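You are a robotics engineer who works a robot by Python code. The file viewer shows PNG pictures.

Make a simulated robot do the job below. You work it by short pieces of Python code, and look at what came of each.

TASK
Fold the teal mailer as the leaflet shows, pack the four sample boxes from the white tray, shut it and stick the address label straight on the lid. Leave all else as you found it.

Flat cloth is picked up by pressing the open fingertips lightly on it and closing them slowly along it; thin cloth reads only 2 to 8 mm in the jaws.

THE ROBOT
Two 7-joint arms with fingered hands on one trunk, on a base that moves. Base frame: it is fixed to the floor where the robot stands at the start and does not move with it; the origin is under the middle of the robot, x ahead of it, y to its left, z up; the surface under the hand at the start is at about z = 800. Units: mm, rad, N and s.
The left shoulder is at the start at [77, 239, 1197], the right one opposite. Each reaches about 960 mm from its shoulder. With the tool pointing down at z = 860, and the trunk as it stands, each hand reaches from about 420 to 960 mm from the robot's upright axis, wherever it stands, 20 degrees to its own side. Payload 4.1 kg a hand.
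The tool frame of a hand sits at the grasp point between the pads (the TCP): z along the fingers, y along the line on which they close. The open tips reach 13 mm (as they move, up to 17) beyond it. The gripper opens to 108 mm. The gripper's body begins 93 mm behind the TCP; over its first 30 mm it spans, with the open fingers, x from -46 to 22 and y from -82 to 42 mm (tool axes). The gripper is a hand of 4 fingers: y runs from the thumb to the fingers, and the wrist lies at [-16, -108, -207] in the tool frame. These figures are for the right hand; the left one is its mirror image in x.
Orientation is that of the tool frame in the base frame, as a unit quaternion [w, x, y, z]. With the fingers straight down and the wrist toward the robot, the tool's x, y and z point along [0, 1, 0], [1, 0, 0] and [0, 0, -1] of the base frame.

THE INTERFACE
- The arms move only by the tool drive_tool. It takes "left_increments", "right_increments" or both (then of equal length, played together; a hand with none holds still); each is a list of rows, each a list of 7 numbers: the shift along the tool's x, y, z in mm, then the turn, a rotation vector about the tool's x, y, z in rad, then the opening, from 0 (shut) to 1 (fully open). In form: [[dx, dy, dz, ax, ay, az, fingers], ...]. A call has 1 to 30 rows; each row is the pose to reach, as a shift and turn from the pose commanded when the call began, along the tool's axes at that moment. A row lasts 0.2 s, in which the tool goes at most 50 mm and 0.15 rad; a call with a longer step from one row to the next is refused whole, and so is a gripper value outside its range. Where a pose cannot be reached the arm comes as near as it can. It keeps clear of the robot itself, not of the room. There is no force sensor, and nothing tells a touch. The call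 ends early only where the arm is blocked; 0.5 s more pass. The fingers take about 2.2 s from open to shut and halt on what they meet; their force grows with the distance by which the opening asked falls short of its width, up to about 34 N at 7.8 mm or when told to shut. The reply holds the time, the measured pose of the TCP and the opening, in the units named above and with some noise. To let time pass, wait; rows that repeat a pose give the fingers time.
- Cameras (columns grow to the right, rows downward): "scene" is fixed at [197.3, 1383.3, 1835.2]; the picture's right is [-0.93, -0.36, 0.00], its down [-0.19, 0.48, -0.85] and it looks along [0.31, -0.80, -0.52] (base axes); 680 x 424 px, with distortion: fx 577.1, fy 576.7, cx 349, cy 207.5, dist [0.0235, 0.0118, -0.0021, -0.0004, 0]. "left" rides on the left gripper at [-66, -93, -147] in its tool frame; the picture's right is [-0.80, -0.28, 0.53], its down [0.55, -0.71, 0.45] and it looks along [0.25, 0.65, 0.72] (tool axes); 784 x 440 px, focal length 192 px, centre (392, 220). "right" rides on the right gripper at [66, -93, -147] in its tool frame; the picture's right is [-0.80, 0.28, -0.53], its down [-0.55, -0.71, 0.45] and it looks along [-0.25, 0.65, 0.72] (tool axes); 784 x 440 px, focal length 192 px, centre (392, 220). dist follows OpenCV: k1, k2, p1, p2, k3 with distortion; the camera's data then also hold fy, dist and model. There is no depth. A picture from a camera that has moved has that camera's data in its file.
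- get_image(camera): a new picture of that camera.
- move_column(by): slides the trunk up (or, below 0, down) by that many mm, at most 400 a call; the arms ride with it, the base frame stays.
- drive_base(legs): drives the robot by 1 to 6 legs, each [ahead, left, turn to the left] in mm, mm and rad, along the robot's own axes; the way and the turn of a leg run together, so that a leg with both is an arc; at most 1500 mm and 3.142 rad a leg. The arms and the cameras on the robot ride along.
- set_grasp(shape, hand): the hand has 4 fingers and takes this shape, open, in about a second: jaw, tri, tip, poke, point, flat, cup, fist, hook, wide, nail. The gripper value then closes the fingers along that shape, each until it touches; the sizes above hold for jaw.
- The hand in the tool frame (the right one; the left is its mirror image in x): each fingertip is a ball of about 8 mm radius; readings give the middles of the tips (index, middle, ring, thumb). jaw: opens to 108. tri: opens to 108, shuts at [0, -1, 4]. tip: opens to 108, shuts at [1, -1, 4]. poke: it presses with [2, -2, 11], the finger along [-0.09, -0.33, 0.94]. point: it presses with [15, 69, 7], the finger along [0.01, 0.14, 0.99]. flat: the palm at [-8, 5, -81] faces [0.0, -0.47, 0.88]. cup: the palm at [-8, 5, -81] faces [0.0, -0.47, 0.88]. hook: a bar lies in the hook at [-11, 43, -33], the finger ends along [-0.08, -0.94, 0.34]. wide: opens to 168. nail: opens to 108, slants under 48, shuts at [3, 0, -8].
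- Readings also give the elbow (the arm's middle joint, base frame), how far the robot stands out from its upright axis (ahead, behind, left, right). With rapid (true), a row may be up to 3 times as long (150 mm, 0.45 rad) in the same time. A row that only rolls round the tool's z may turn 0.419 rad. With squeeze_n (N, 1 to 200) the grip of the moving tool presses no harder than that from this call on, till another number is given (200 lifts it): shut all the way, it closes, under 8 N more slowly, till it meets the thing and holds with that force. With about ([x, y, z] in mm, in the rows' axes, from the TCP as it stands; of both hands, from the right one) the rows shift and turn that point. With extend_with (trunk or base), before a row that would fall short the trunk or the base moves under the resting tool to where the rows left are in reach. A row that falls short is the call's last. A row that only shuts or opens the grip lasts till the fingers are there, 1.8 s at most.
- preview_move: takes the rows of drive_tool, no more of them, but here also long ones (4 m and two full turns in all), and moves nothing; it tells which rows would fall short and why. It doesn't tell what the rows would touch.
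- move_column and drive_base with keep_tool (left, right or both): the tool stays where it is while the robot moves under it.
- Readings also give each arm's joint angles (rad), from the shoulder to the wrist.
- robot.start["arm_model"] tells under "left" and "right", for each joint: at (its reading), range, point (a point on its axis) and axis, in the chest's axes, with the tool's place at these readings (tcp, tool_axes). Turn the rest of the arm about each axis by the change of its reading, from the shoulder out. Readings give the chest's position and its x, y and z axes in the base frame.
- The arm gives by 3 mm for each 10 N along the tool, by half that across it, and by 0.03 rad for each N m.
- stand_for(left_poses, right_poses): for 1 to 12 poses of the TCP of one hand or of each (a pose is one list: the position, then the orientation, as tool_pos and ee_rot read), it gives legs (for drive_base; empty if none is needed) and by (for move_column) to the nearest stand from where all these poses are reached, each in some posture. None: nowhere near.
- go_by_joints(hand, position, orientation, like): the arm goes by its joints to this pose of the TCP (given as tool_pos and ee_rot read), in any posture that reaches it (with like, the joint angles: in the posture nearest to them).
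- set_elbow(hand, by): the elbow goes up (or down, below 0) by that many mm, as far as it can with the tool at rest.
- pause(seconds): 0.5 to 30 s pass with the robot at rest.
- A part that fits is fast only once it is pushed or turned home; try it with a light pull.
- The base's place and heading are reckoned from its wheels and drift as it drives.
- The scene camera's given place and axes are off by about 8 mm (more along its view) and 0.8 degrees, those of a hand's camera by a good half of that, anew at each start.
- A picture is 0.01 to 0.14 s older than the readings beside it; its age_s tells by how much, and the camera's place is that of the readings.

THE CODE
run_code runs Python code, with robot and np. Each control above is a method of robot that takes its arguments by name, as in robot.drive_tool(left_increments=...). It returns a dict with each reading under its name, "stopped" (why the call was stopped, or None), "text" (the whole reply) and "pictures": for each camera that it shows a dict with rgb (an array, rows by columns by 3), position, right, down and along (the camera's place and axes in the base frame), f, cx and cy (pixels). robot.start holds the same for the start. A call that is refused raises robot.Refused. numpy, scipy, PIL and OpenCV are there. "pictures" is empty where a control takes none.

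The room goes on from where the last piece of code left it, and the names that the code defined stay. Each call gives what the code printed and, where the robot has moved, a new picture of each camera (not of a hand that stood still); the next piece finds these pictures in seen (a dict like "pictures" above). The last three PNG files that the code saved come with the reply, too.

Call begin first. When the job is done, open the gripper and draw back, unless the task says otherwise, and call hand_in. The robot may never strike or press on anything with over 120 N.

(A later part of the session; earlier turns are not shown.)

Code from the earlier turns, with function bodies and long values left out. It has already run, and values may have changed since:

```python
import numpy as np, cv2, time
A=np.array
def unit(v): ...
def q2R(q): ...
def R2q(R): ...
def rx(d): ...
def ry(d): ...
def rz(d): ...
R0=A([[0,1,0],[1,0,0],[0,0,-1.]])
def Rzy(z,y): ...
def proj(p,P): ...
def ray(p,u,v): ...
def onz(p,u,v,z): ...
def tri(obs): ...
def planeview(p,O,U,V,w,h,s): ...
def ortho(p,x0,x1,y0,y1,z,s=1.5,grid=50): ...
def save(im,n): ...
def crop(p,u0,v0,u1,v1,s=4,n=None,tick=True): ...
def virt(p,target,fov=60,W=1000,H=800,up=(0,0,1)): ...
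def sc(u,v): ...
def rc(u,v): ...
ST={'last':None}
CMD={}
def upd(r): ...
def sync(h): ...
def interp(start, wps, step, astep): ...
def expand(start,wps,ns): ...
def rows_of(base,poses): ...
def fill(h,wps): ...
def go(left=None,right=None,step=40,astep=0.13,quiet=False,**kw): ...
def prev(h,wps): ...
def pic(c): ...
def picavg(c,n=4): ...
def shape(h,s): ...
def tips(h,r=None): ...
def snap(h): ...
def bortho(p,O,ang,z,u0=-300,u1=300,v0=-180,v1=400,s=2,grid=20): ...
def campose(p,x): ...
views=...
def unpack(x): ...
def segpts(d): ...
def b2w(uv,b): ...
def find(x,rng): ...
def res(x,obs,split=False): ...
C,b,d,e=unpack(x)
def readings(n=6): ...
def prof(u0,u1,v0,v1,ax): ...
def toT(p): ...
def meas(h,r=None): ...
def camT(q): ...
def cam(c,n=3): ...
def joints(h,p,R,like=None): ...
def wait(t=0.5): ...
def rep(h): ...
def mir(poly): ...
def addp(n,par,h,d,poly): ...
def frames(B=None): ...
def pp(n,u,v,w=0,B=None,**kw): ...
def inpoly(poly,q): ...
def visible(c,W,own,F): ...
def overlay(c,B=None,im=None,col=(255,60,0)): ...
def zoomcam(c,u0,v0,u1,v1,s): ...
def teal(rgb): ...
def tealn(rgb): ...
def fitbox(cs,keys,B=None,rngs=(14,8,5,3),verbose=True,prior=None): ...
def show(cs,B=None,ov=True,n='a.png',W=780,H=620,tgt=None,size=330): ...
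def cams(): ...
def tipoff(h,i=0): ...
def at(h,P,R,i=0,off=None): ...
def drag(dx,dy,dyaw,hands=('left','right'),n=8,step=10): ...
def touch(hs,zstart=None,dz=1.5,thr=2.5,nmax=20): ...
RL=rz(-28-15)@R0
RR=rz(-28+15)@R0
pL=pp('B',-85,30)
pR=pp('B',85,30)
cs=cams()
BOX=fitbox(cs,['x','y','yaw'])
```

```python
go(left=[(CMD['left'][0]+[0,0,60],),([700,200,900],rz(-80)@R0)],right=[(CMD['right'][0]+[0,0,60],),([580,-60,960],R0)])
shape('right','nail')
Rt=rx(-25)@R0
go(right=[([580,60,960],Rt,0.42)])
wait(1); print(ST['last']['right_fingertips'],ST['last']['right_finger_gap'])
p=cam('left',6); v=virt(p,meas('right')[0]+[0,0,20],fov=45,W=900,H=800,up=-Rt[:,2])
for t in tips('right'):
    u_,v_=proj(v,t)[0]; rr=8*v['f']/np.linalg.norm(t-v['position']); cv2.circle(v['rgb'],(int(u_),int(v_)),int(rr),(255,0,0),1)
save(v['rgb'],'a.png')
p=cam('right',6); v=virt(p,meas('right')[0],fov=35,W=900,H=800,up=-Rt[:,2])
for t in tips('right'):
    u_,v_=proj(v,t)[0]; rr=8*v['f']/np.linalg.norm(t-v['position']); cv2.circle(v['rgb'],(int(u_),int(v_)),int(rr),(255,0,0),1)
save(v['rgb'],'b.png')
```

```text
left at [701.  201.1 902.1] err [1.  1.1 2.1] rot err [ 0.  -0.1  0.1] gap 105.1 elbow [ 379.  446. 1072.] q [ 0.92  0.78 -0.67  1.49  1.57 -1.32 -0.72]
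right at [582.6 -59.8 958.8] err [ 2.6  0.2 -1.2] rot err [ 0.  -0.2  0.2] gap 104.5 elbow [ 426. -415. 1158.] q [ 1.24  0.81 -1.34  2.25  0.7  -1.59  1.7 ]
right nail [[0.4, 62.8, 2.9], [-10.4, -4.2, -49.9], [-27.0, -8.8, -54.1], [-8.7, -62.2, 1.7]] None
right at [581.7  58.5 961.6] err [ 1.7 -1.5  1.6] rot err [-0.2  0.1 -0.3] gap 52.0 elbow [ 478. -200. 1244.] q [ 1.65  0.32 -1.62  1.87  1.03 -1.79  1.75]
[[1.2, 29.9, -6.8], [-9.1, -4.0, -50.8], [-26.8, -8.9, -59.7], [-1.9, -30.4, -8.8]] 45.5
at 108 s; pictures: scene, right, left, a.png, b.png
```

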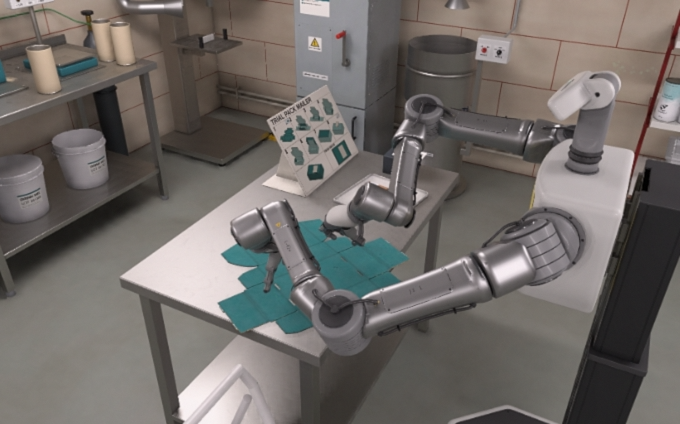

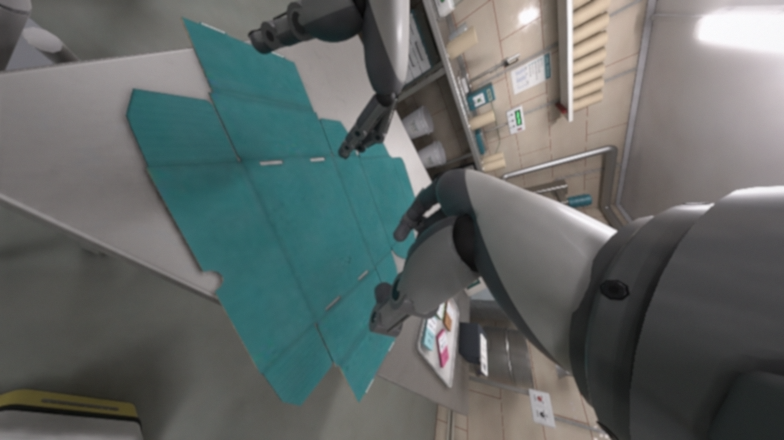

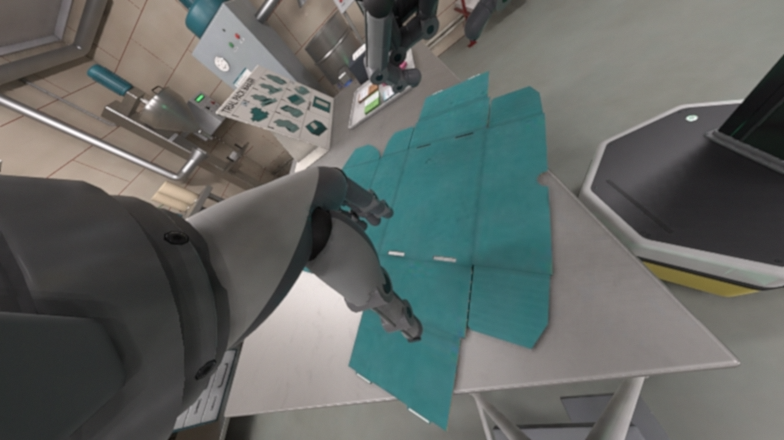

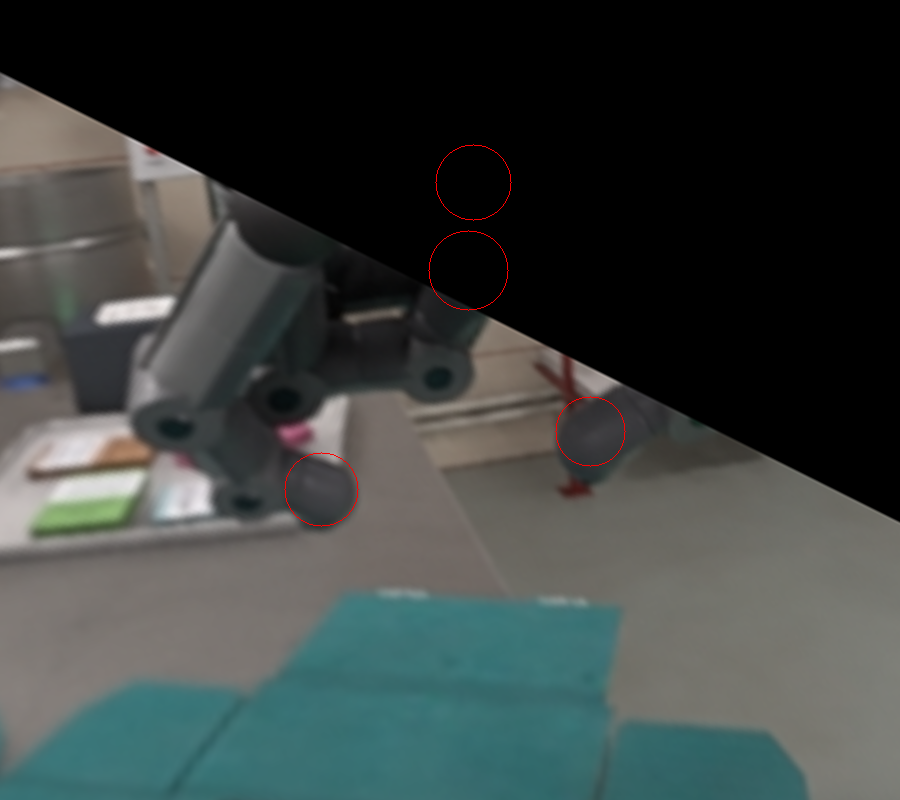

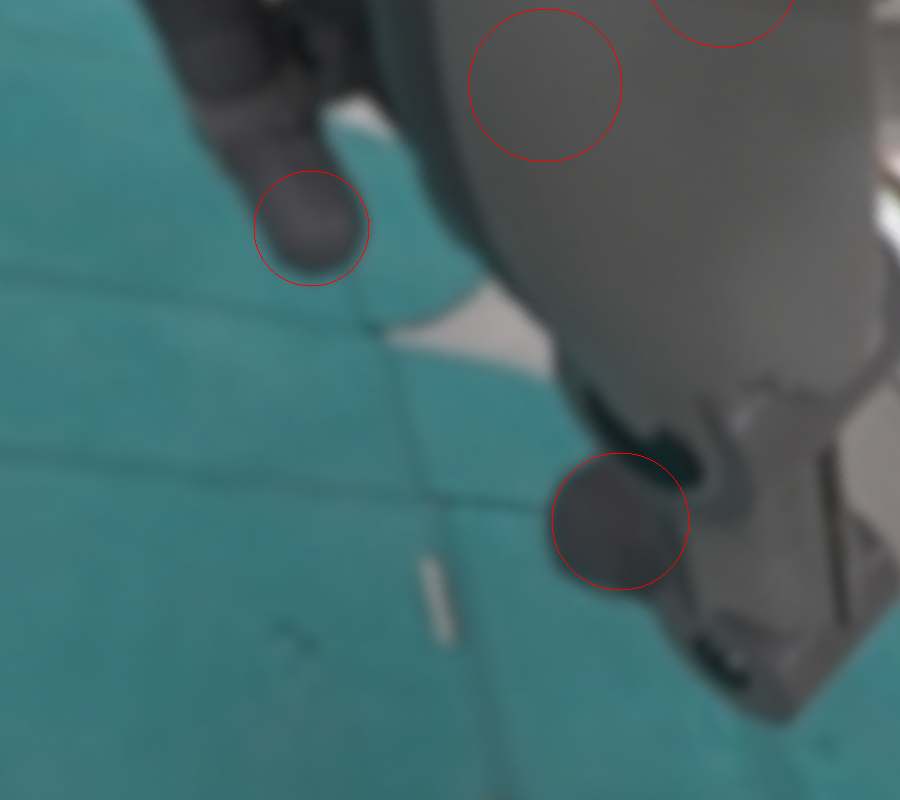

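```python
old=[dict(camT(campose(campose(p,C[k]),e[i])),name='scene' if k=='S' else k) for i,(k,p) in enumerate(views)]
B0=dict(BOX,x=665.5,y=57.1,yaw=-28.3)
B1=fitbox(old,['x','y','yaw','z','F','K','L','T','Sr','Sl','Ir','Il','Dr','Dl','EFr','EFl','EKr','EKl'],B=B0,rngs=(4,3))
go(right=[([560,-60,930],R0,0.42)],left=[([640,300,900],rz(-60)@R0)])
p=cam('left',6)
save(virt(p,pp('F',-100,-150),fov=70,W=1200,H=800)['rgb'],'a.png')
```

```text
fit n 6016 med 0.2 x=664.7(0.0) y=57.3(0.1) yaw=-28.3(0.0) z=802.2(0.4) F=-0.3(0.3) K=-0.7(0.3) L=1.3(0.3) T=-1.0(0.3) Sr=0.3(0.4) Sl=-0.3(0.4) Ir=-0.8(0.6) Il=1.0(0.6) Dr=0.0(0.2) Dl=0.2(0.2) EFr=0.3(0.3) EFl=0.5(0.3) EKr=0.2(0.3) EKl=0.0(0.3)
left at [639.7 300.9 902.2] err [-0.3  0.9  2.2] rot err [-0.1  0.1 -0.2] gap 105.1 elbow [ 286.  540. 1071.] q [ 0.67  1.05 -0.57  1.82  1.48 -1.15 -0.38]
right at [560.6 -61.1 929.9] err [ 0.6 -1.1 -0.1] rot err [ 0.1 -0.1  0.2] gap 45.5 elbow [ 430. -414. 1203.] q [ 1.39  0.84 -1.61  2.3   0.66 -1.46  1.9 ]
at 110 s; pictures: scene, right, left, a.png
```

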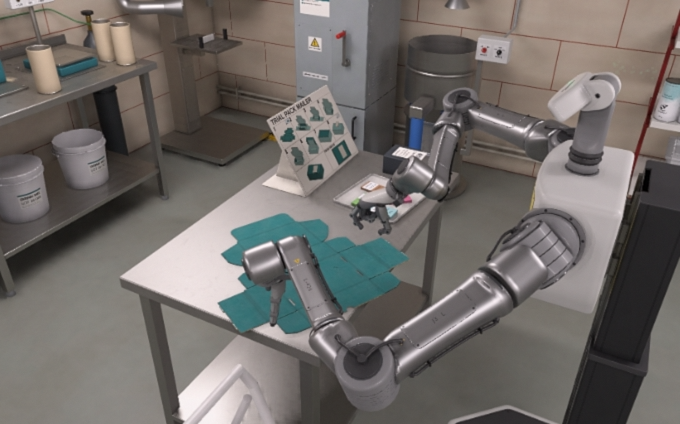

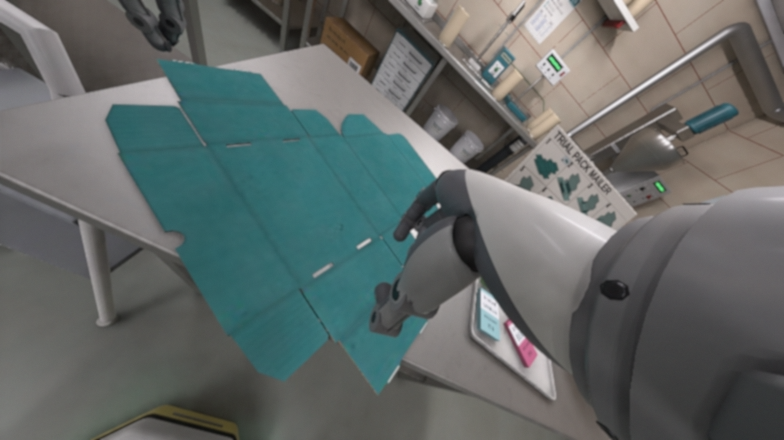

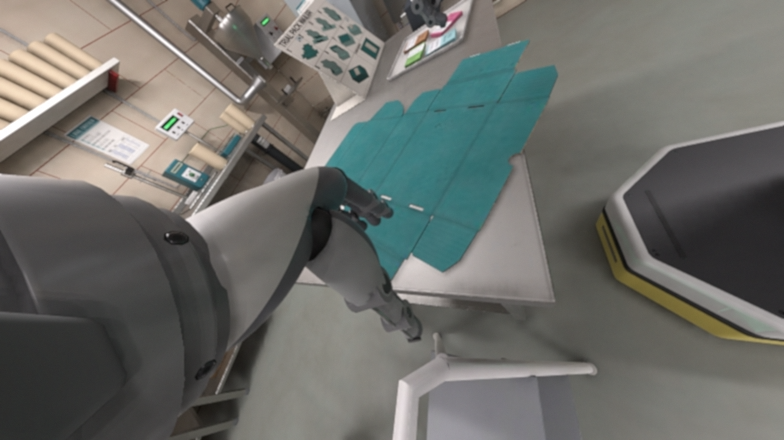

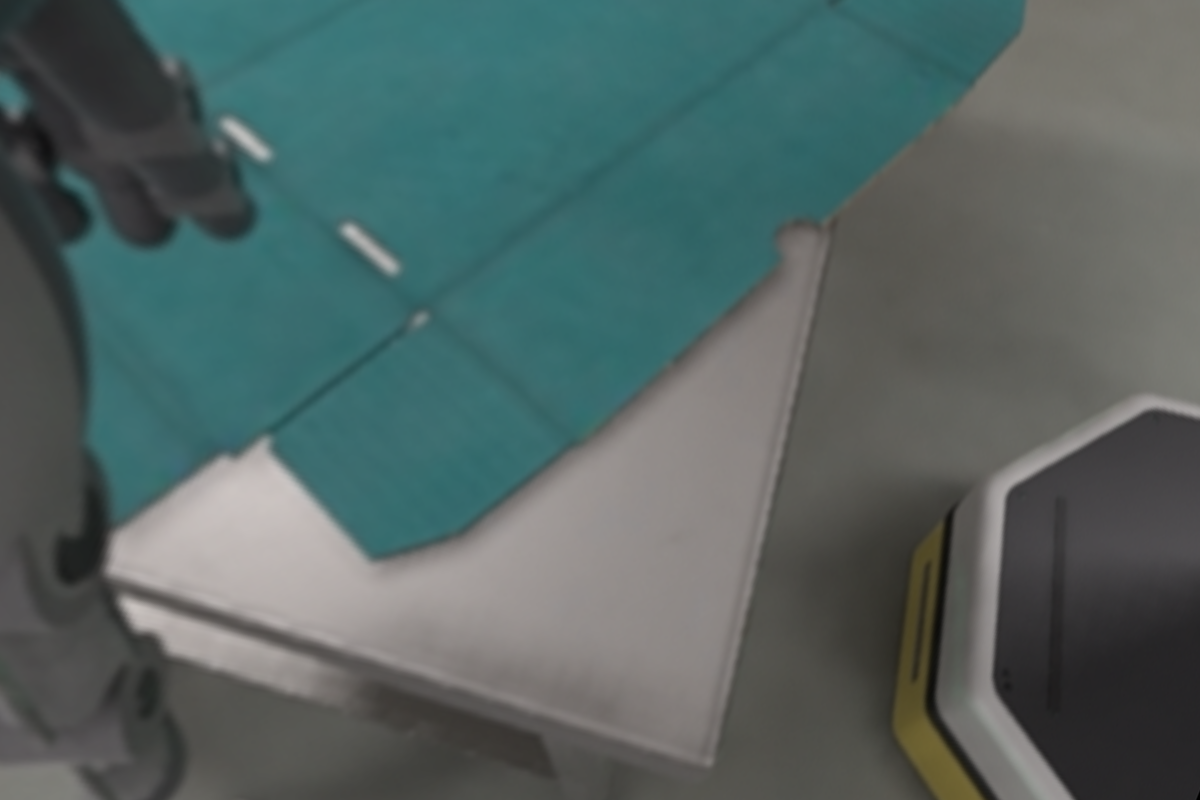

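```python
shape('right','flat'); wait(1.5); print(ST['last']['right_fingertips'])
RR=rz(10)@ry(4)@R0
P=pp('B',0,60)
go(right=[(at('right',P+[0,0,80],RR,1),RR),(at('right',P+[0,0,16],RR,1),RR)])
touch(['right'],thr=2.5)
go(right=[(CMD['right'][0]+[-20,0,0],)],step=5)
print(tips('right'))
cs=cams(); BOX=fitbox(cs,['x','y','yaw']); show(cs)
```

```text
right flat [[12.5, 103.0, -26.4], [-10.7, 106.7, -14.1], [-36.5, 101.0, -20.4], [12.7, 51.1, -26.9]] None
[[12.8, 104.1, -27.0], [-11.8, 113.3, -21.7], [-34.6, 104.6, -26.1], [13.4, 53.5, -30.2]]
right at [603.1  24.3 804.5] err [2.3 1.6 0.2] rot err [-0.1  0.1 -0.2] gap 103.6 elbow [ 452. -329. 1121.] q [ 1.26  0.56 -1.69  1.86  0.58 -1.2   1.72]
right touch: cmd [600.8  22.7 789.3] meas [602.3  22.7 793.3] tips z [815.1 809.6 814.2 820.8]
right at [583.2  22.2 791.4] err [ 2.4 -0.5  2.1] rot err [ 0.1 -1.2 -0.3] gap 103.6 elbow [ 447. -333. 1107.] q [ 1.23  0.55 -1.71  1.9   0.5  -1.23  1.78]
[[684.82  52.47 813.34]
 [700.15  30.73 808.31]
 [693.21   5.82 812.48]
 [635.04  44.63 818.97]]
fit n 865 med 0.25 x=651.3(0.1) y=60.4(0.2) yaw=-27.2(0.0)
at 121 s; pictures: scene, right, a.png
```

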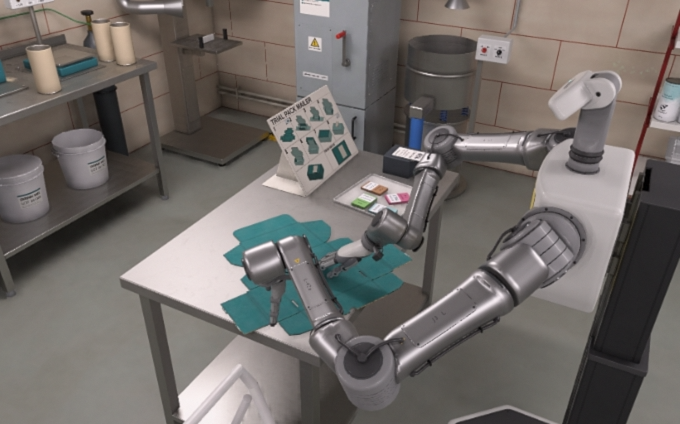

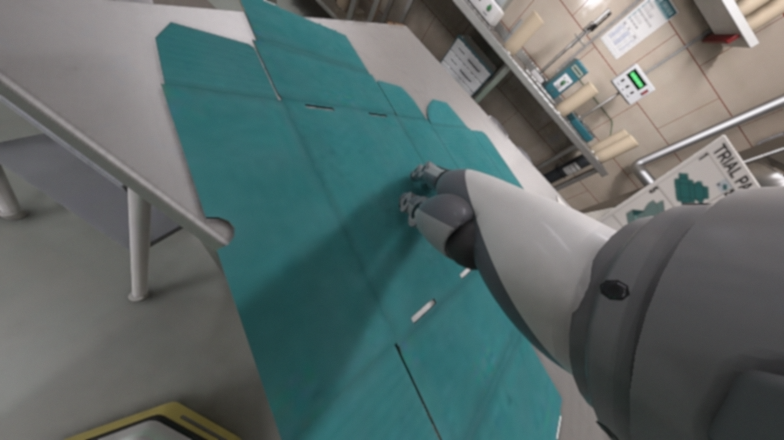

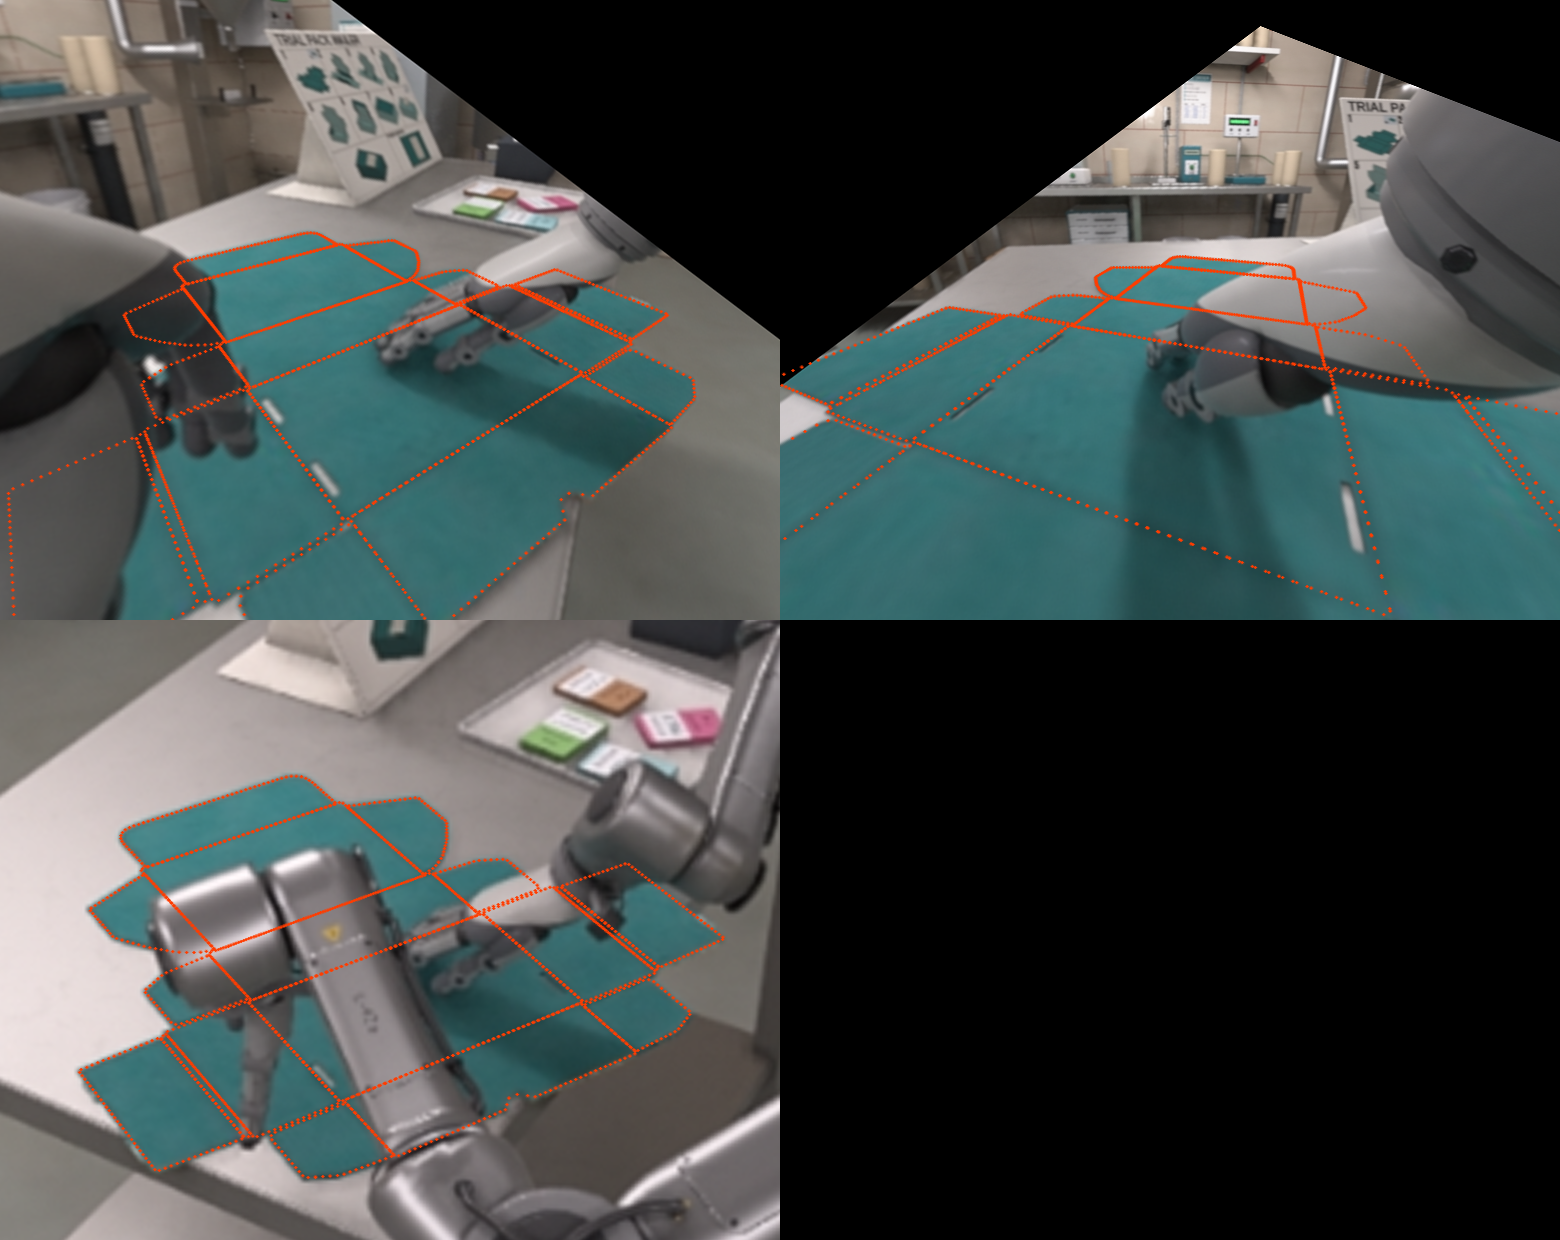

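```python
go(right=[(CMD['right'][0]+[0,0,50],)])
shape('left','flat'); wait(1.5)
yw=BOX['yaw']
RR=rz(yw+25)@ry(7)@R0; RL=rz(yw-10)@ry(7)@R0
pR=pp('B',100,70); pL=pp('B',-100,70)
go(right=[(at('right',pR+[0,0,70],RR,1),RR),(at('right',pR+[0,0,15],RR,1),RR)],left=[(at('left',pL+[0,0,70],RL,1),RL),(at('left',pL+[0,0,15],RL,1),RL)])
touch(['right','left'],thr=2.5)
print(tips('left'),tips('right'))
B_=dict(BOX)
drag(-15,15,14,n=6,step=6)
cs=cams(); BOX=fitbox(cs,['x','y','yaw'],rngs=(30,20,12,6,3)); show(cs)
```

```text
right at [579.8  22.3 840.6] err [-0.9 -0.3  1.3] rot err [ 0.1 -0.  -0.2] gap 103.6 elbow [ 455. -342. 1144.] q [ 1.32  0.6  -1.66  2.    0.62 -1.28  1.76]
left flat [[-11.1, 101.1, -22.2], [12.8, 113.3, -19.0], [35.1, 99.8, -20.0], [-12.9, 47.7, -24.8]] None
left at [660.3 177.6 810. ] err [ 1.2 -0.5  0.5] rot err [ 0.1  0.1 -0. ] gap 0.2 elbow [ 332.  451. 1001.] q [ 0.71  0.74 -0.82  1.78  0.87 -1.18  0.31]
right at [554.3 -45.  811.9] err [1.3 0.2 1.4] rot err [-0.  -0.3 -0.1] gap 103.6 elbow [ 433. -387. 1122.] q [ 1.22  0.7  -1.68  2.09  0.59 -1.38  1.91]
left touch: cmd [659.  178.1 797.5] meas [660.7 177.9 801.2] tips z [813.  810.7 815.5 825.4]
right touch: cmd [553.  -45.2 791. ] meas [555.3 -44.9 795.5] tips z [813.1 808.3 812.1 820.8]
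[[735.03 105.47 813.81]
 [760.51 116.34 809.84]
 [767.03 141.43 816.29]
 [697.03 131.74 826.08]] [[661.87 -36.49 813.1 ]
 [672.35 -61.94 808.34]
 [660.33 -83.87 812.14]
 [611.82 -33.83 820.81]]
left at [617.6 190.6 800.1] err [ 2.3 -0.9  2.6] rot err [-0.2 -1.  -0.2] gap 0.2 elbow [288. 465. 970.] q [ 0.57  0.75 -0.79  1.93  0.63 -1.26  0.61]
right at [570.1 -51.  795.2] err [ 3.6 -0.1  4.2] rot err [ 0.5 -2.4 -0.9] gap 103.6 elbow [ 423. -400. 1123.] q [ 1.2   0.74 -1.72  2.03  0.48 -1.17  1.72]
fit n 881 med 0.4 x=648.7(0.1) y=67.0(0.1) yaw=-25.0(0.0)
at 139 s; pictures: scene, right, left, a.png
```

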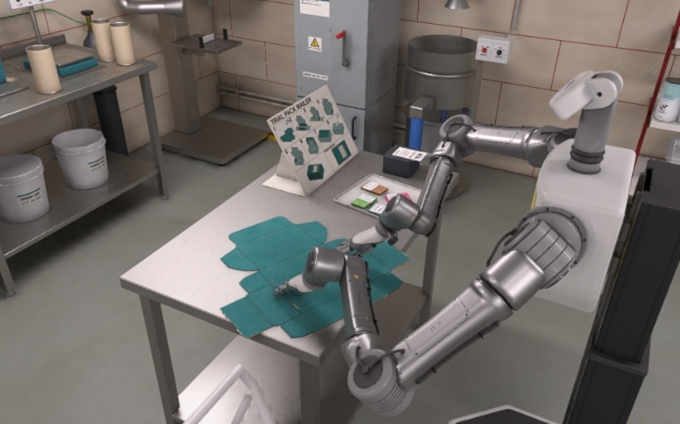

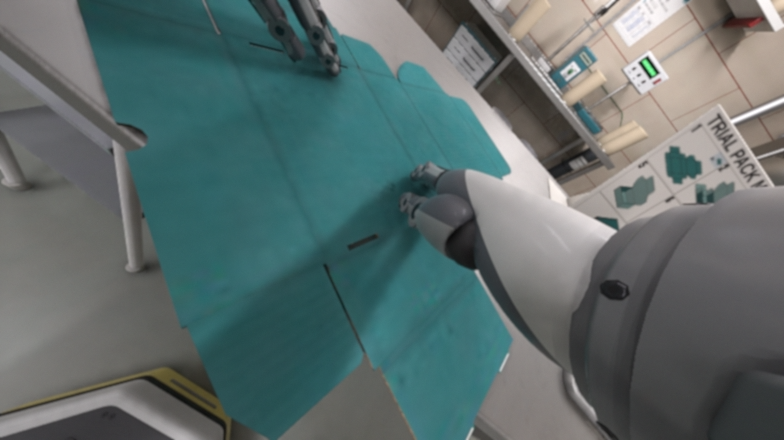

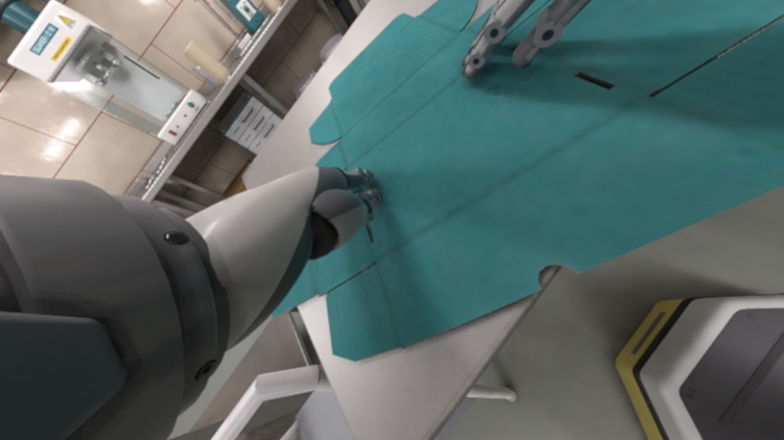

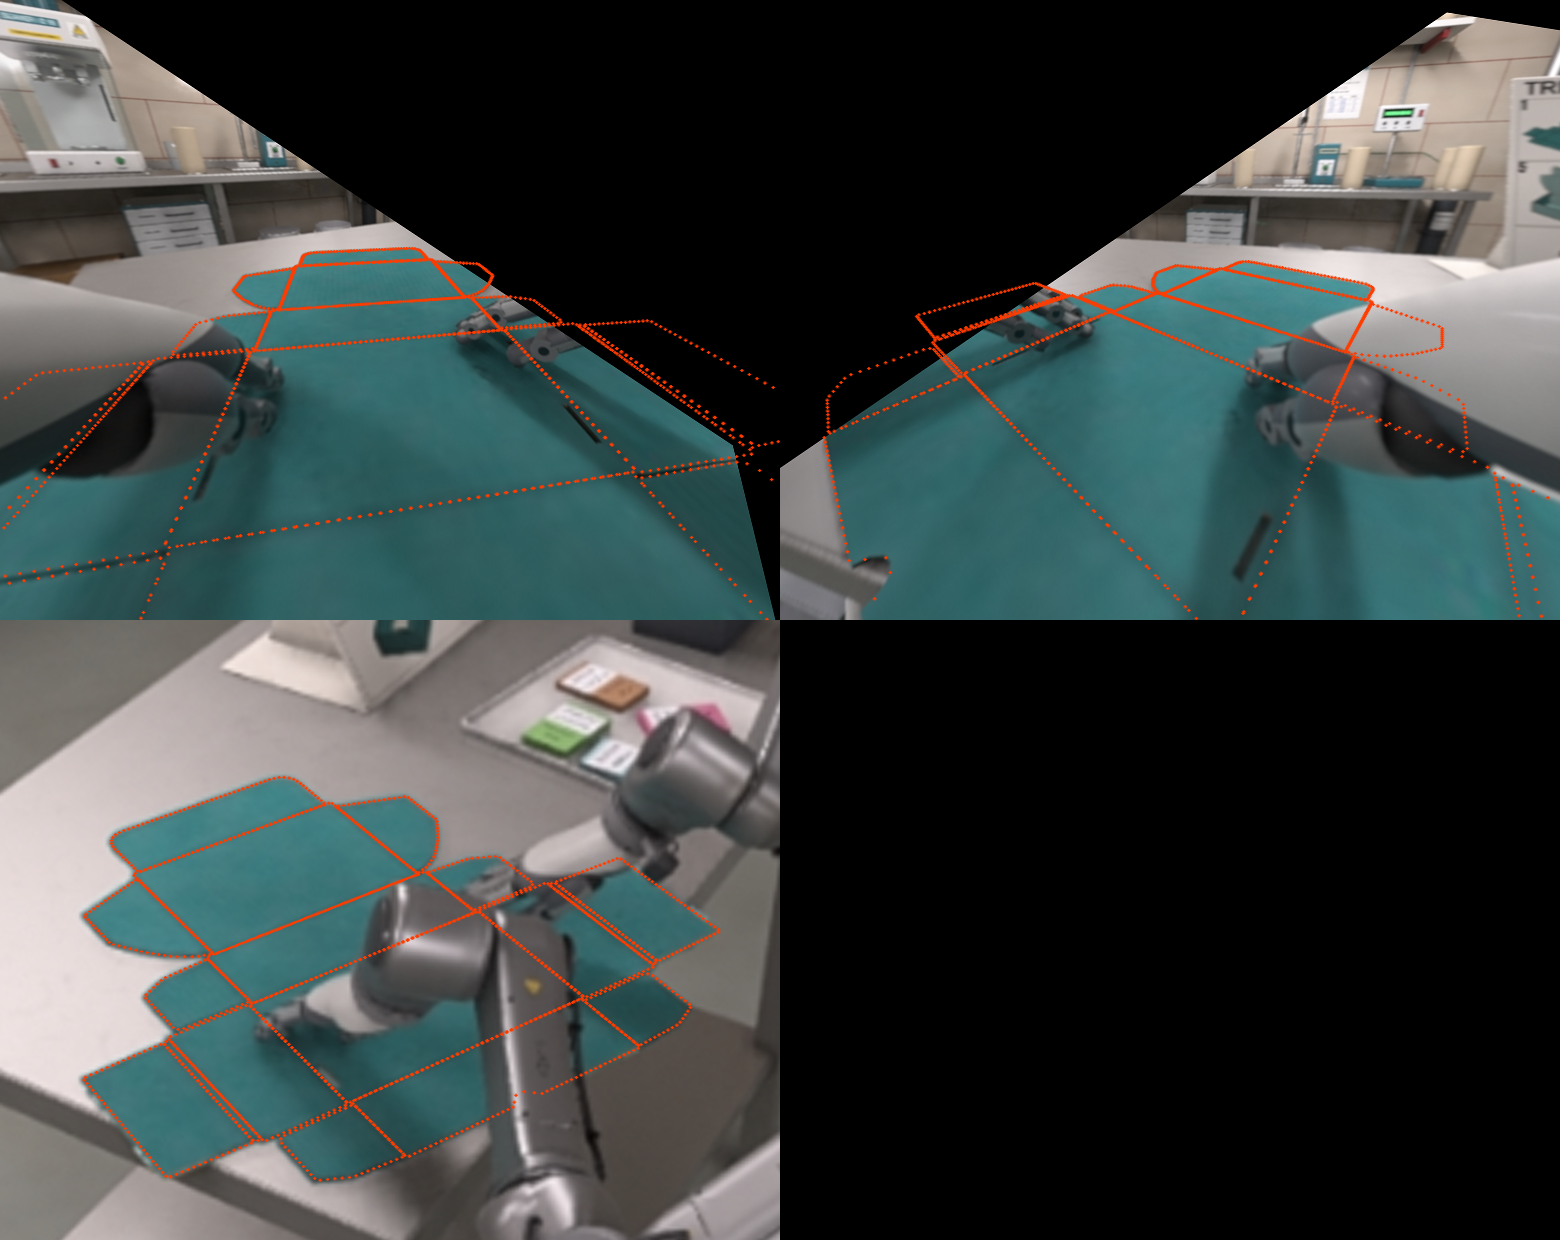

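```python
go(right=[(CMD['right'][0]+[0,0,80],)],left=[(CMD['left'][0]+[0,0,80],)])
yw=BOX['yaw']
shape('left','nail'); shape('right','jaw')
RR=rz(yw+85)@R0; RL=rz(yw)@ry(-5)@R0
pR=pp('B',60,10)
go(right=[(pR+[0,0,80],RR,0.6)],left=[(pp('B',-85,-140)+[0,0,80],RL,0.40)])
wait(1.0); print(ST['last']['left_fingertips'],ST['last']['right_fingertips'])
go(right=[(pR+[0,0,20],RR)],left=[(at('left',pp('B',-85,-172)+[0,0,17],RL,3),RL)])
touch(['right','left'],thr=2.5)
cs=cams(); BOX=fitbox(cs,['x','y','yaw']); show(cs,tgt=pp('B',-85,-150),size=120)
```

```text
left at [614.  191.6 878.9] err [-1.3  0.1  1.4] rot err [ 0.1 -0.3 -0.2] gap 0.2 elbow [ 310.  475. 1006.] q [ 0.65  0.8  -0.72  2.05  0.75 -1.42  0.65]
right at [566.6 -53.2 872.6] err [ 0.1 -2.3  1.6] rot err [ 0.  -0.2 -0.4] gap 103.6 elbow [ 432. -406. 1187.] q [ 1.35  0.81 -1.68  2.15  0.69 -1.2   1.68]
left nail [[-0.6, 61.0, 3.2], [10.4, -3.9, -49.1], [27.3, -6.6, -56.9], [6.9, -54.7, 3.8]] None
right jaw [[9.1, 60.7, 3.9], [-9.3, 62.8, 3.4], [-28.1, 68.3, -0.9], [-7.0, -56.0, 4.4]] None
left at [560.9 201.8 881.5] err [ 3.2 -1.3 -0.5] rot err [ 0.2  0.1 -0.1] gap 50.7 elbow [230. 515. 982.] q [ 0.41  0.89 -0.66  2.29  0.55 -1.26  0.68]
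right at [633.9   8.5 882.9] err [1.5 0.1 0.9] rot err [-0.1  0.   0.1] gap 64.9 elbow [ 452. -371. 1239.] q [ 1.52  0.75 -1.83  1.84  1.02 -0.45  0.73]
[[-0.5, 28.5, -7.3], [9.8, -3.7, -50.9], [26.8, -7.3, -60.0], [1.3, -29.7, -9.5]] [[9.0, 39.8, 5.0], [-10.2, 40.4, 4.7], [-28.1, 40.4, -0.4], [-4.1, -39.8, 2.2]]
left at [558.1 203.1 809.7] err [ 2.4  0.4 -2.4] rot err [ 0.2  0.2 -0. ] gap 42.6 elbow [204. 502. 953.] q [ 0.31  0.83 -0.71  2.17  0.42 -1.12  0.63]
right at [631.3  10.  821.9] err [-1.1  1.7 -0.1] rot err [-0.2  0.  -0. ] gap 64.6 elbow [ 449. -367. 1183.] q [ 1.39  0.7  -1.8   1.76  0.89 -0.45  0.74]
left touch: cmd [555.7 202.7 807.6] meas [557.2 203.5 808.4] tips z [818.  858.8 867.6 815.4]
right touch: cmd [632.4   8.4 814.5] meas [633.9   9.1 818. ] tips z [812.9 813.3 818.5 815.8]
fit n 818 med 0.25 x=648.5(0.1) y=67.2(0.2) yaw=-25.2(0.0)
at 149 s; pictures: scene, right, left, a.png
```

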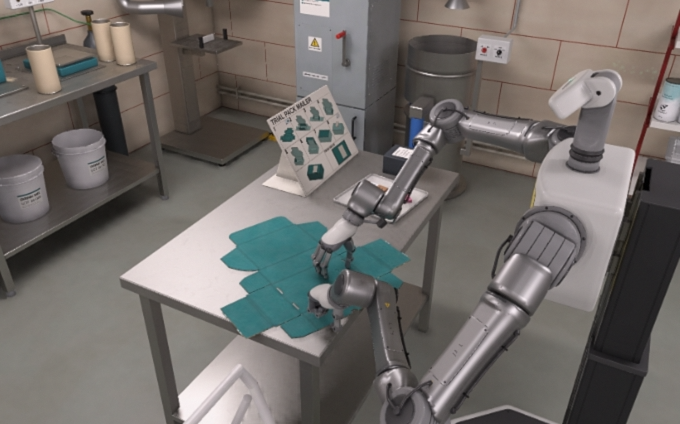

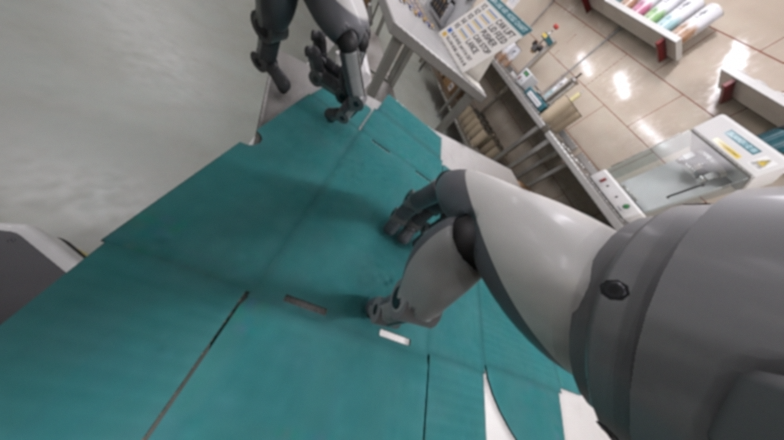

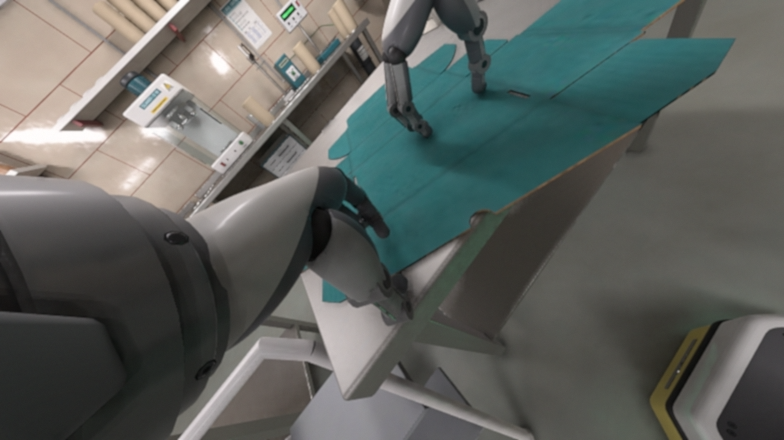

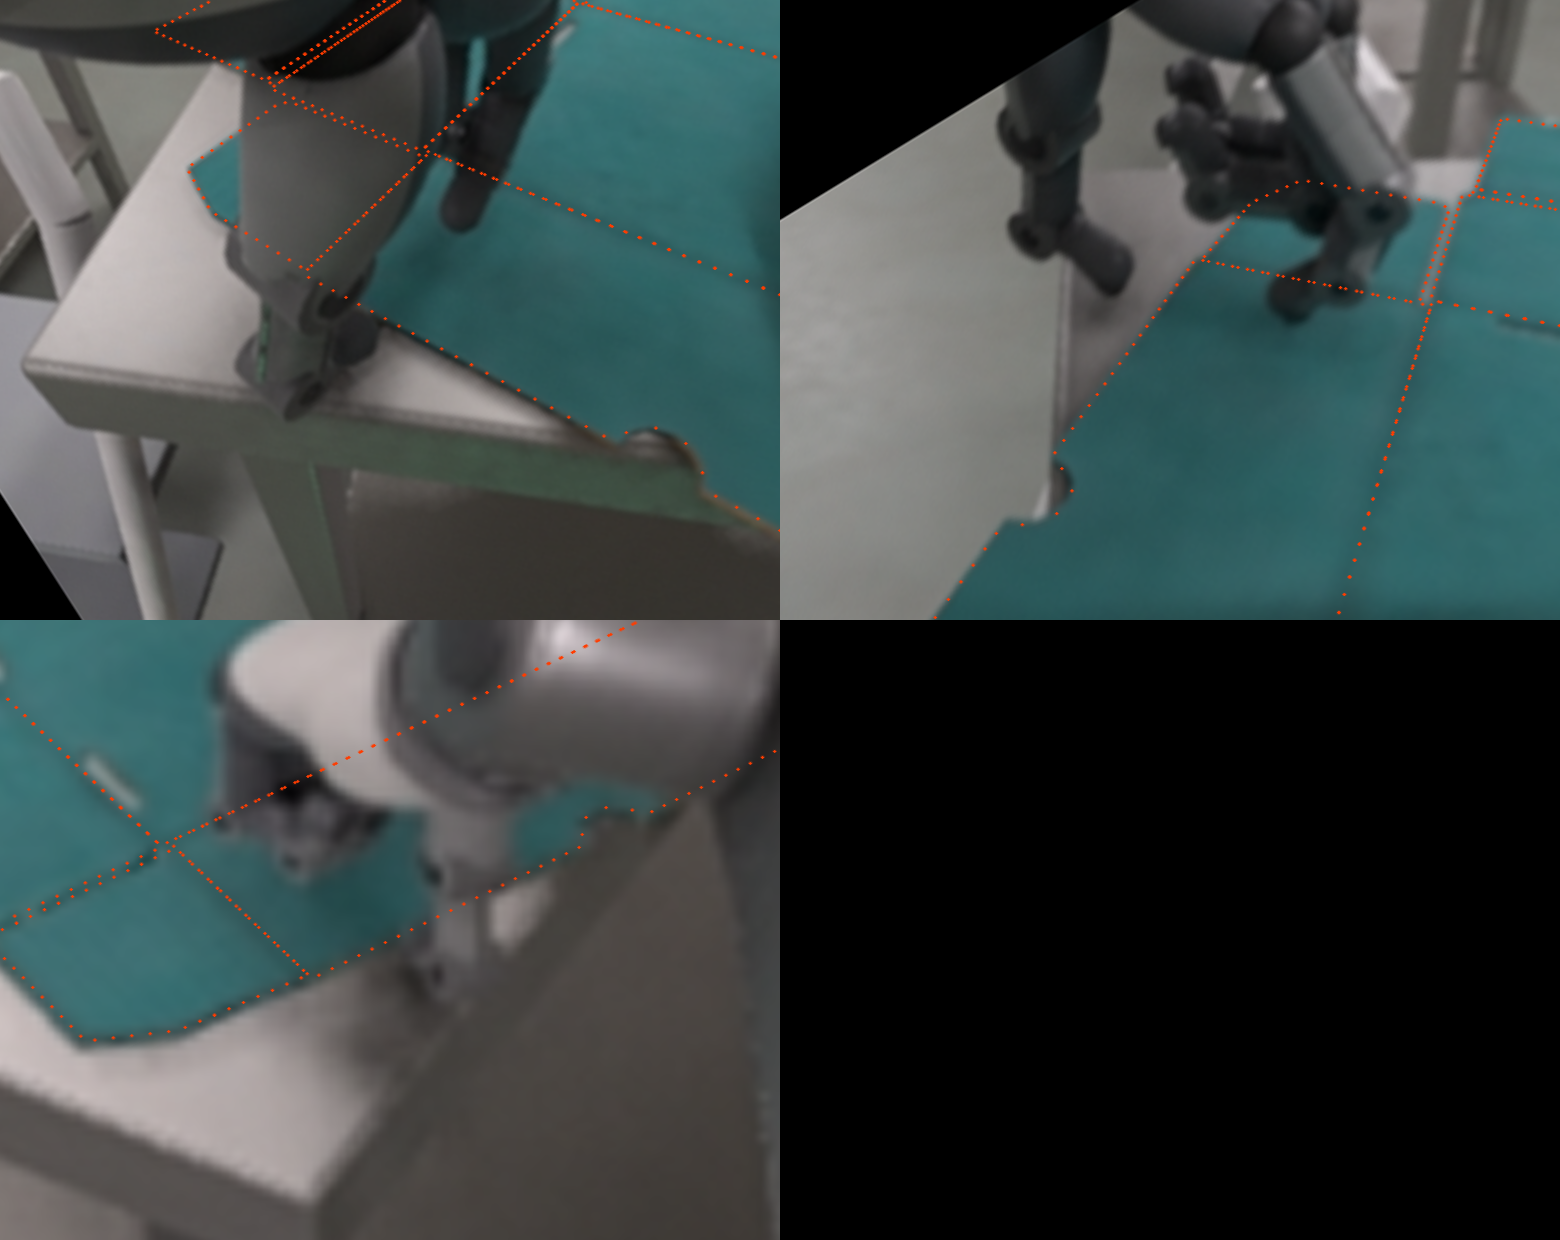

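```python
def touch(hs,dz=1.5,thr=3.0,nmax=20,verbose=False):
    hs=list(hs); act=set(hs)
    for i in range(nmax):
        go(**{h:[(CMD[h][0]-[0,0,dz],)] for h in act},quiet=True)
        for h in list(act):
            e=meas(h)[0][2]-CMD[h][0][2]
            if verbose: print(h,round(e,1),tips(h)[:,2].round(1),A(ST['last'][h+'_fingertips'])[[0,3]].ravel())
            if e>thr: act.discard(h); print(h,'touch: cmd',CMD[h][0].round(1),'meas',meas(h)[0].round(1),'tips z',tips(h)[:,2].round(1))
        if not act: break
go(right=[(CMD['right'][0]-[0,0,2.5],)])
touch(['left'],verbose=True,thr=2.8,nmax=8)
vdir=rz(BOX['yaw'])[:,0]
ims=[]
for i in range(4):
    go(left=[(CMD['left'][0]+vdir*6,)],step=3); print(tips('left')[[0,3]].ravel(),A(ST['last']['left_fingertips'])[3])
    c=cam('right'); ims.append(overlay(virt(c,pp('B',-85,-150),fov=35,W=600,H=450)))
save(np.vstack([np.hstack(ims[:2]),np.hstack(ims[2:])]),'a.png')
```

```text
right at [633.2   8.5 816.5] err [0.8 0.2 4.5] rot err [ 0.2 -0.2 -0.1] gap 64.4 elbow [ 450. -369. 1176.] q [ 1.37  0.69 -1.8   1.74  0.87 -0.44  0.74]
left 1.0 [816.7 857.5 866.3 814.1] [ -0.5  28.5  -7.3   1.3 -29.7  -9.5]
left 0.2 [814.4 855.2 864.  811.8] [ -0.5  28.5  -7.3   1.3 -29.7  -9.5]
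left 0.7 [813.4 854.2 863.  810.8] [ -0.5  28.5  -7.3   1.3 -29.7  -9.5]
left 1.8 [813.  853.8 862.6 810.4] [ -0.5  28.5  -7.3   1.3 -29.7  -9.5]
left 1.9 [811.6 852.4 861.2 809. ] [ -0.5  28.5  -7.3   1.3 -29.7  -9.5]
left 3.5 [811.7 852.5 861.4 809.1] [ -0.5  28.5  -7.3   1.3 -29.7  -9.5]
left touch: cmd [555.7 202.7 798.6] meas [558.5 203.7 802.1] tips z [811.7 852.5 861.4 809.1]
left at [561.9 200.  802.7] err [ 0.7 -0.1  4.1] rot err [ 0.3  0.2 -0.3] gap 43.8 elbow [205. 495. 950.] q [ 0.32  0.81 -0.73  2.14  0.42 -1.11  0.62]
[586.79 187.68 812.3  534.98 215.69 810.  ] [  2.7 -30.3  -9.8]
left at [567.7 196.5 804. ] err [ 1.1 -1.   5.4] rot err [ 0.3  0.2 -0.3] gap 43.2 elbow [213. 494. 946.] q [ 0.34  0.8  -0.73  2.12  0.42 -1.11  0.62]
[592.59 184.17 813.6  540.48 210.88 810.42] [  1.4 -30.1  -8.9]
left at [571.8 196.1 803.6] err [-0.1  1.2  5. ] rot err [ 0.2  0.5 -0.1] gap 44.5 elbow [218. 492. 949.] q [ 0.35  0.79 -0.73  2.11  0.43 -1.12  0.62]
[596.83 183.88 813.1  542.05 212.66 809.67] [  2.3 -33.4  -8.7]
left at [579.1 192.9 803.3] err [1.7 0.5 4.7] rot err [ 0.4  0.5 -0.2] gap 43.8 elbow [223. 485. 946.] q [ 0.36  0.78 -0.73  2.1   0.43 -1.12  0.61]
[604.1  180.57 812.77 551.45 208.31 809.79] [  2.2 -31.   -8.9]
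at 157 s; pictures: scene, left, a.png
```

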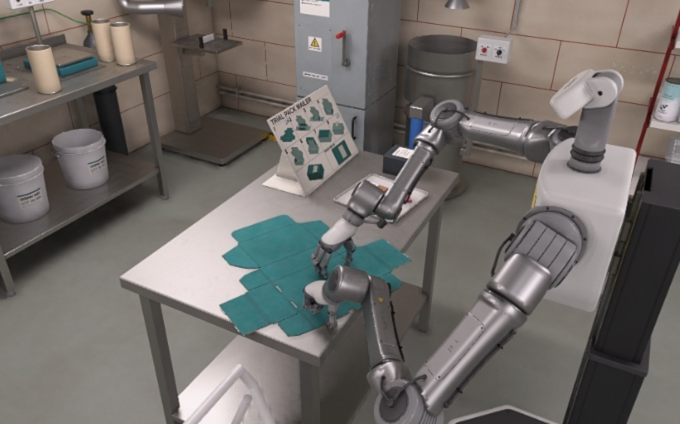

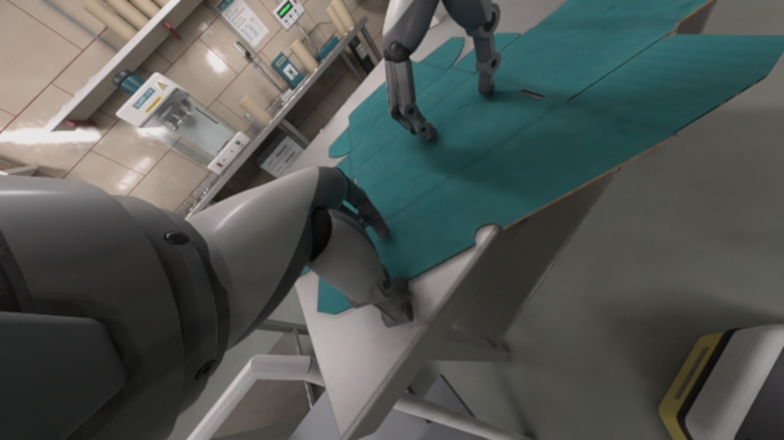

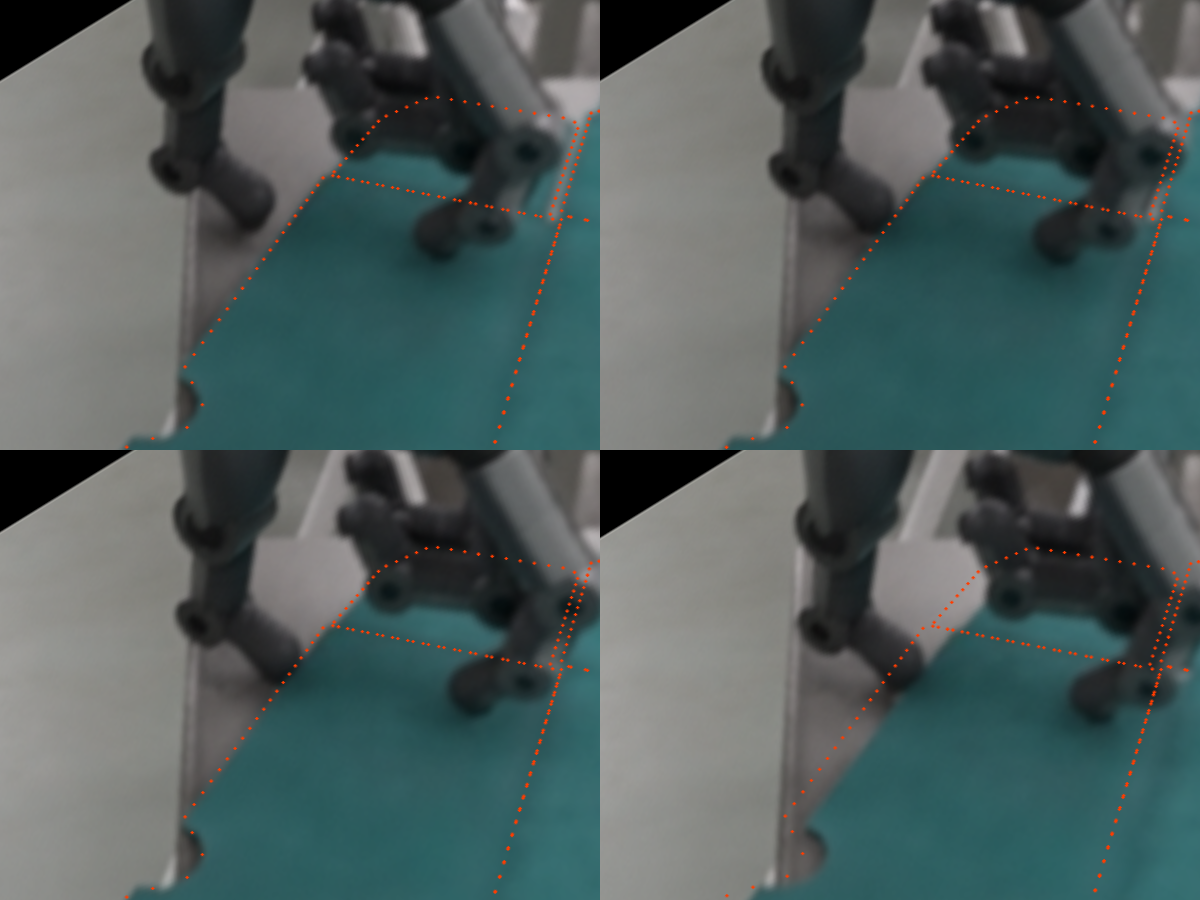

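```python
go(left=[(CMD['left'][0]-vdir*10+[0,0,5],),(CMD['left'][0]-vdir*10+[0,0,90],)],right=[(CMD['right'][0]+[0,0,10],),(CMD['right'][0]+[0,0,90],)])
go(left=[([640,260,920],rz(-60)@R0)],right=[([520,-100,920],rz(-10)@R0)])
shape('left','jaw'); shape('right','nail')
go(left=[(None,None,0.6)],right=[(None,None,0.42)],quiet=True)
cs=cams(); BOX=fitbox(cs,['x','y','yaw'])
yw=BOX['yaw']; vdir=rz(yw)[:,0]; udir=-rz(yw)[:,1]
RL=rz(yw-70)@R0; pL=pp('B',-35,0)
go(left=[(pL+[0,0,70],RL),(pL+[0,0,19],RL)])
touch(['left'],thr=4.5)
RR=rz(yw)@ry(-25)@R0
print(pp('F',90,-153))
p1=pp('F',90,-175)+[0,0,-16]
go(right=[(at('right',p1+[0,0,70],RR,3),RR),(at('right',p1,RR,3),RR)])
print(tips('right'))
cs=cams(); BOX=fitbox(cs,['x','y','yaw']); show(cs,tgt=pp('B',60,-120),size=160)
```

```text
left at [570.6 192.1 889.3] err [ 2.3 -4.6  0.7] rot err [-0.   0.  -0.1] gap 42.5 elbow [243. 508. 978.] q [ 0.46  0.86 -0.66  2.28  0.56 -1.29  0.69]
right at [633.    8.9 902.1] err [0.6 0.5 0.1] rot err [ 0.   0.  -0.1] gap 63.9 elbow [ 447. -372. 1258.] q [ 1.57  0.77 -1.83  1.87  1.06 -0.46  0.73]
left at [640.6 258.  920.3] err [ 0.6 -2.   0.3] rot err [-0.1 -0.   0. ] gap 42.5 elbow [ 304.  528. 1082.] q [ 0.74  1.03 -0.64  1.87  1.43 -1.14 -0.26]
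right at [ 520.8 -102.8  917.8] err [ 0.8 -2.8 -2.2] rot err [ 0.1 -0.2 -0.3] gap 63.9 elbow [ 414. -433. 1186.] q [ 1.31  0.89 -1.62  2.43  0.62 -1.63  2.09]
left jaw [[-6.5, 59.6, 3.7], [10.0, 53.7, 3.9], [28.5, 52.9, 2.3], [7.1, -59.1, 2.1]] None
right nail [[-0.3, 61.0, 3.1], [-10.1, -3.2, -48.2], [-27.1, -8.1, -55.4], [-7.3, -60.8, 1.6]] None
fit n 1054 med 0.42 x=654.6(0.1) y=61.2(0.1) yaw=-27.9(0.0)
left at [671.2  91.3 822.4] err [ 0.3 -0.9  1.4] rot err [-0.1 -0.2  0.1] gap 65.0 elbow [ 404.  376. 1040.] q [ 0.95  0.57 -0.83  1.39  1.57 -1.29 -0.95]
left touch: cmd [670.9  92.1 810.5] meas [671.2  89.9 816.1] tips z [812.9 812.7 816.4 812.8]
[477.23  53.07 802.  ]
right at [484.7  50.8 791.7] err [-2.7  0.4  0.6] rot err [-0.1 -0.2 -0.3] gap 45.9 elbow [ 449. -102. 1147.] q [ 1.53 -0.   -2.13  1.94  0.87 -1.96  2.99]
[[505.55  38.59 811.8 ]
 [457.95  53.52 835.14]
 [443.28  42.32 842.71]
 [455.13  63.85 786.46]]
fit n 803 med 0.45 x=654.1(0.1) y=61.5(0.2) yaw=-27.6(0.0)
at 175 s; pictures: scene, right, left, a.png
```

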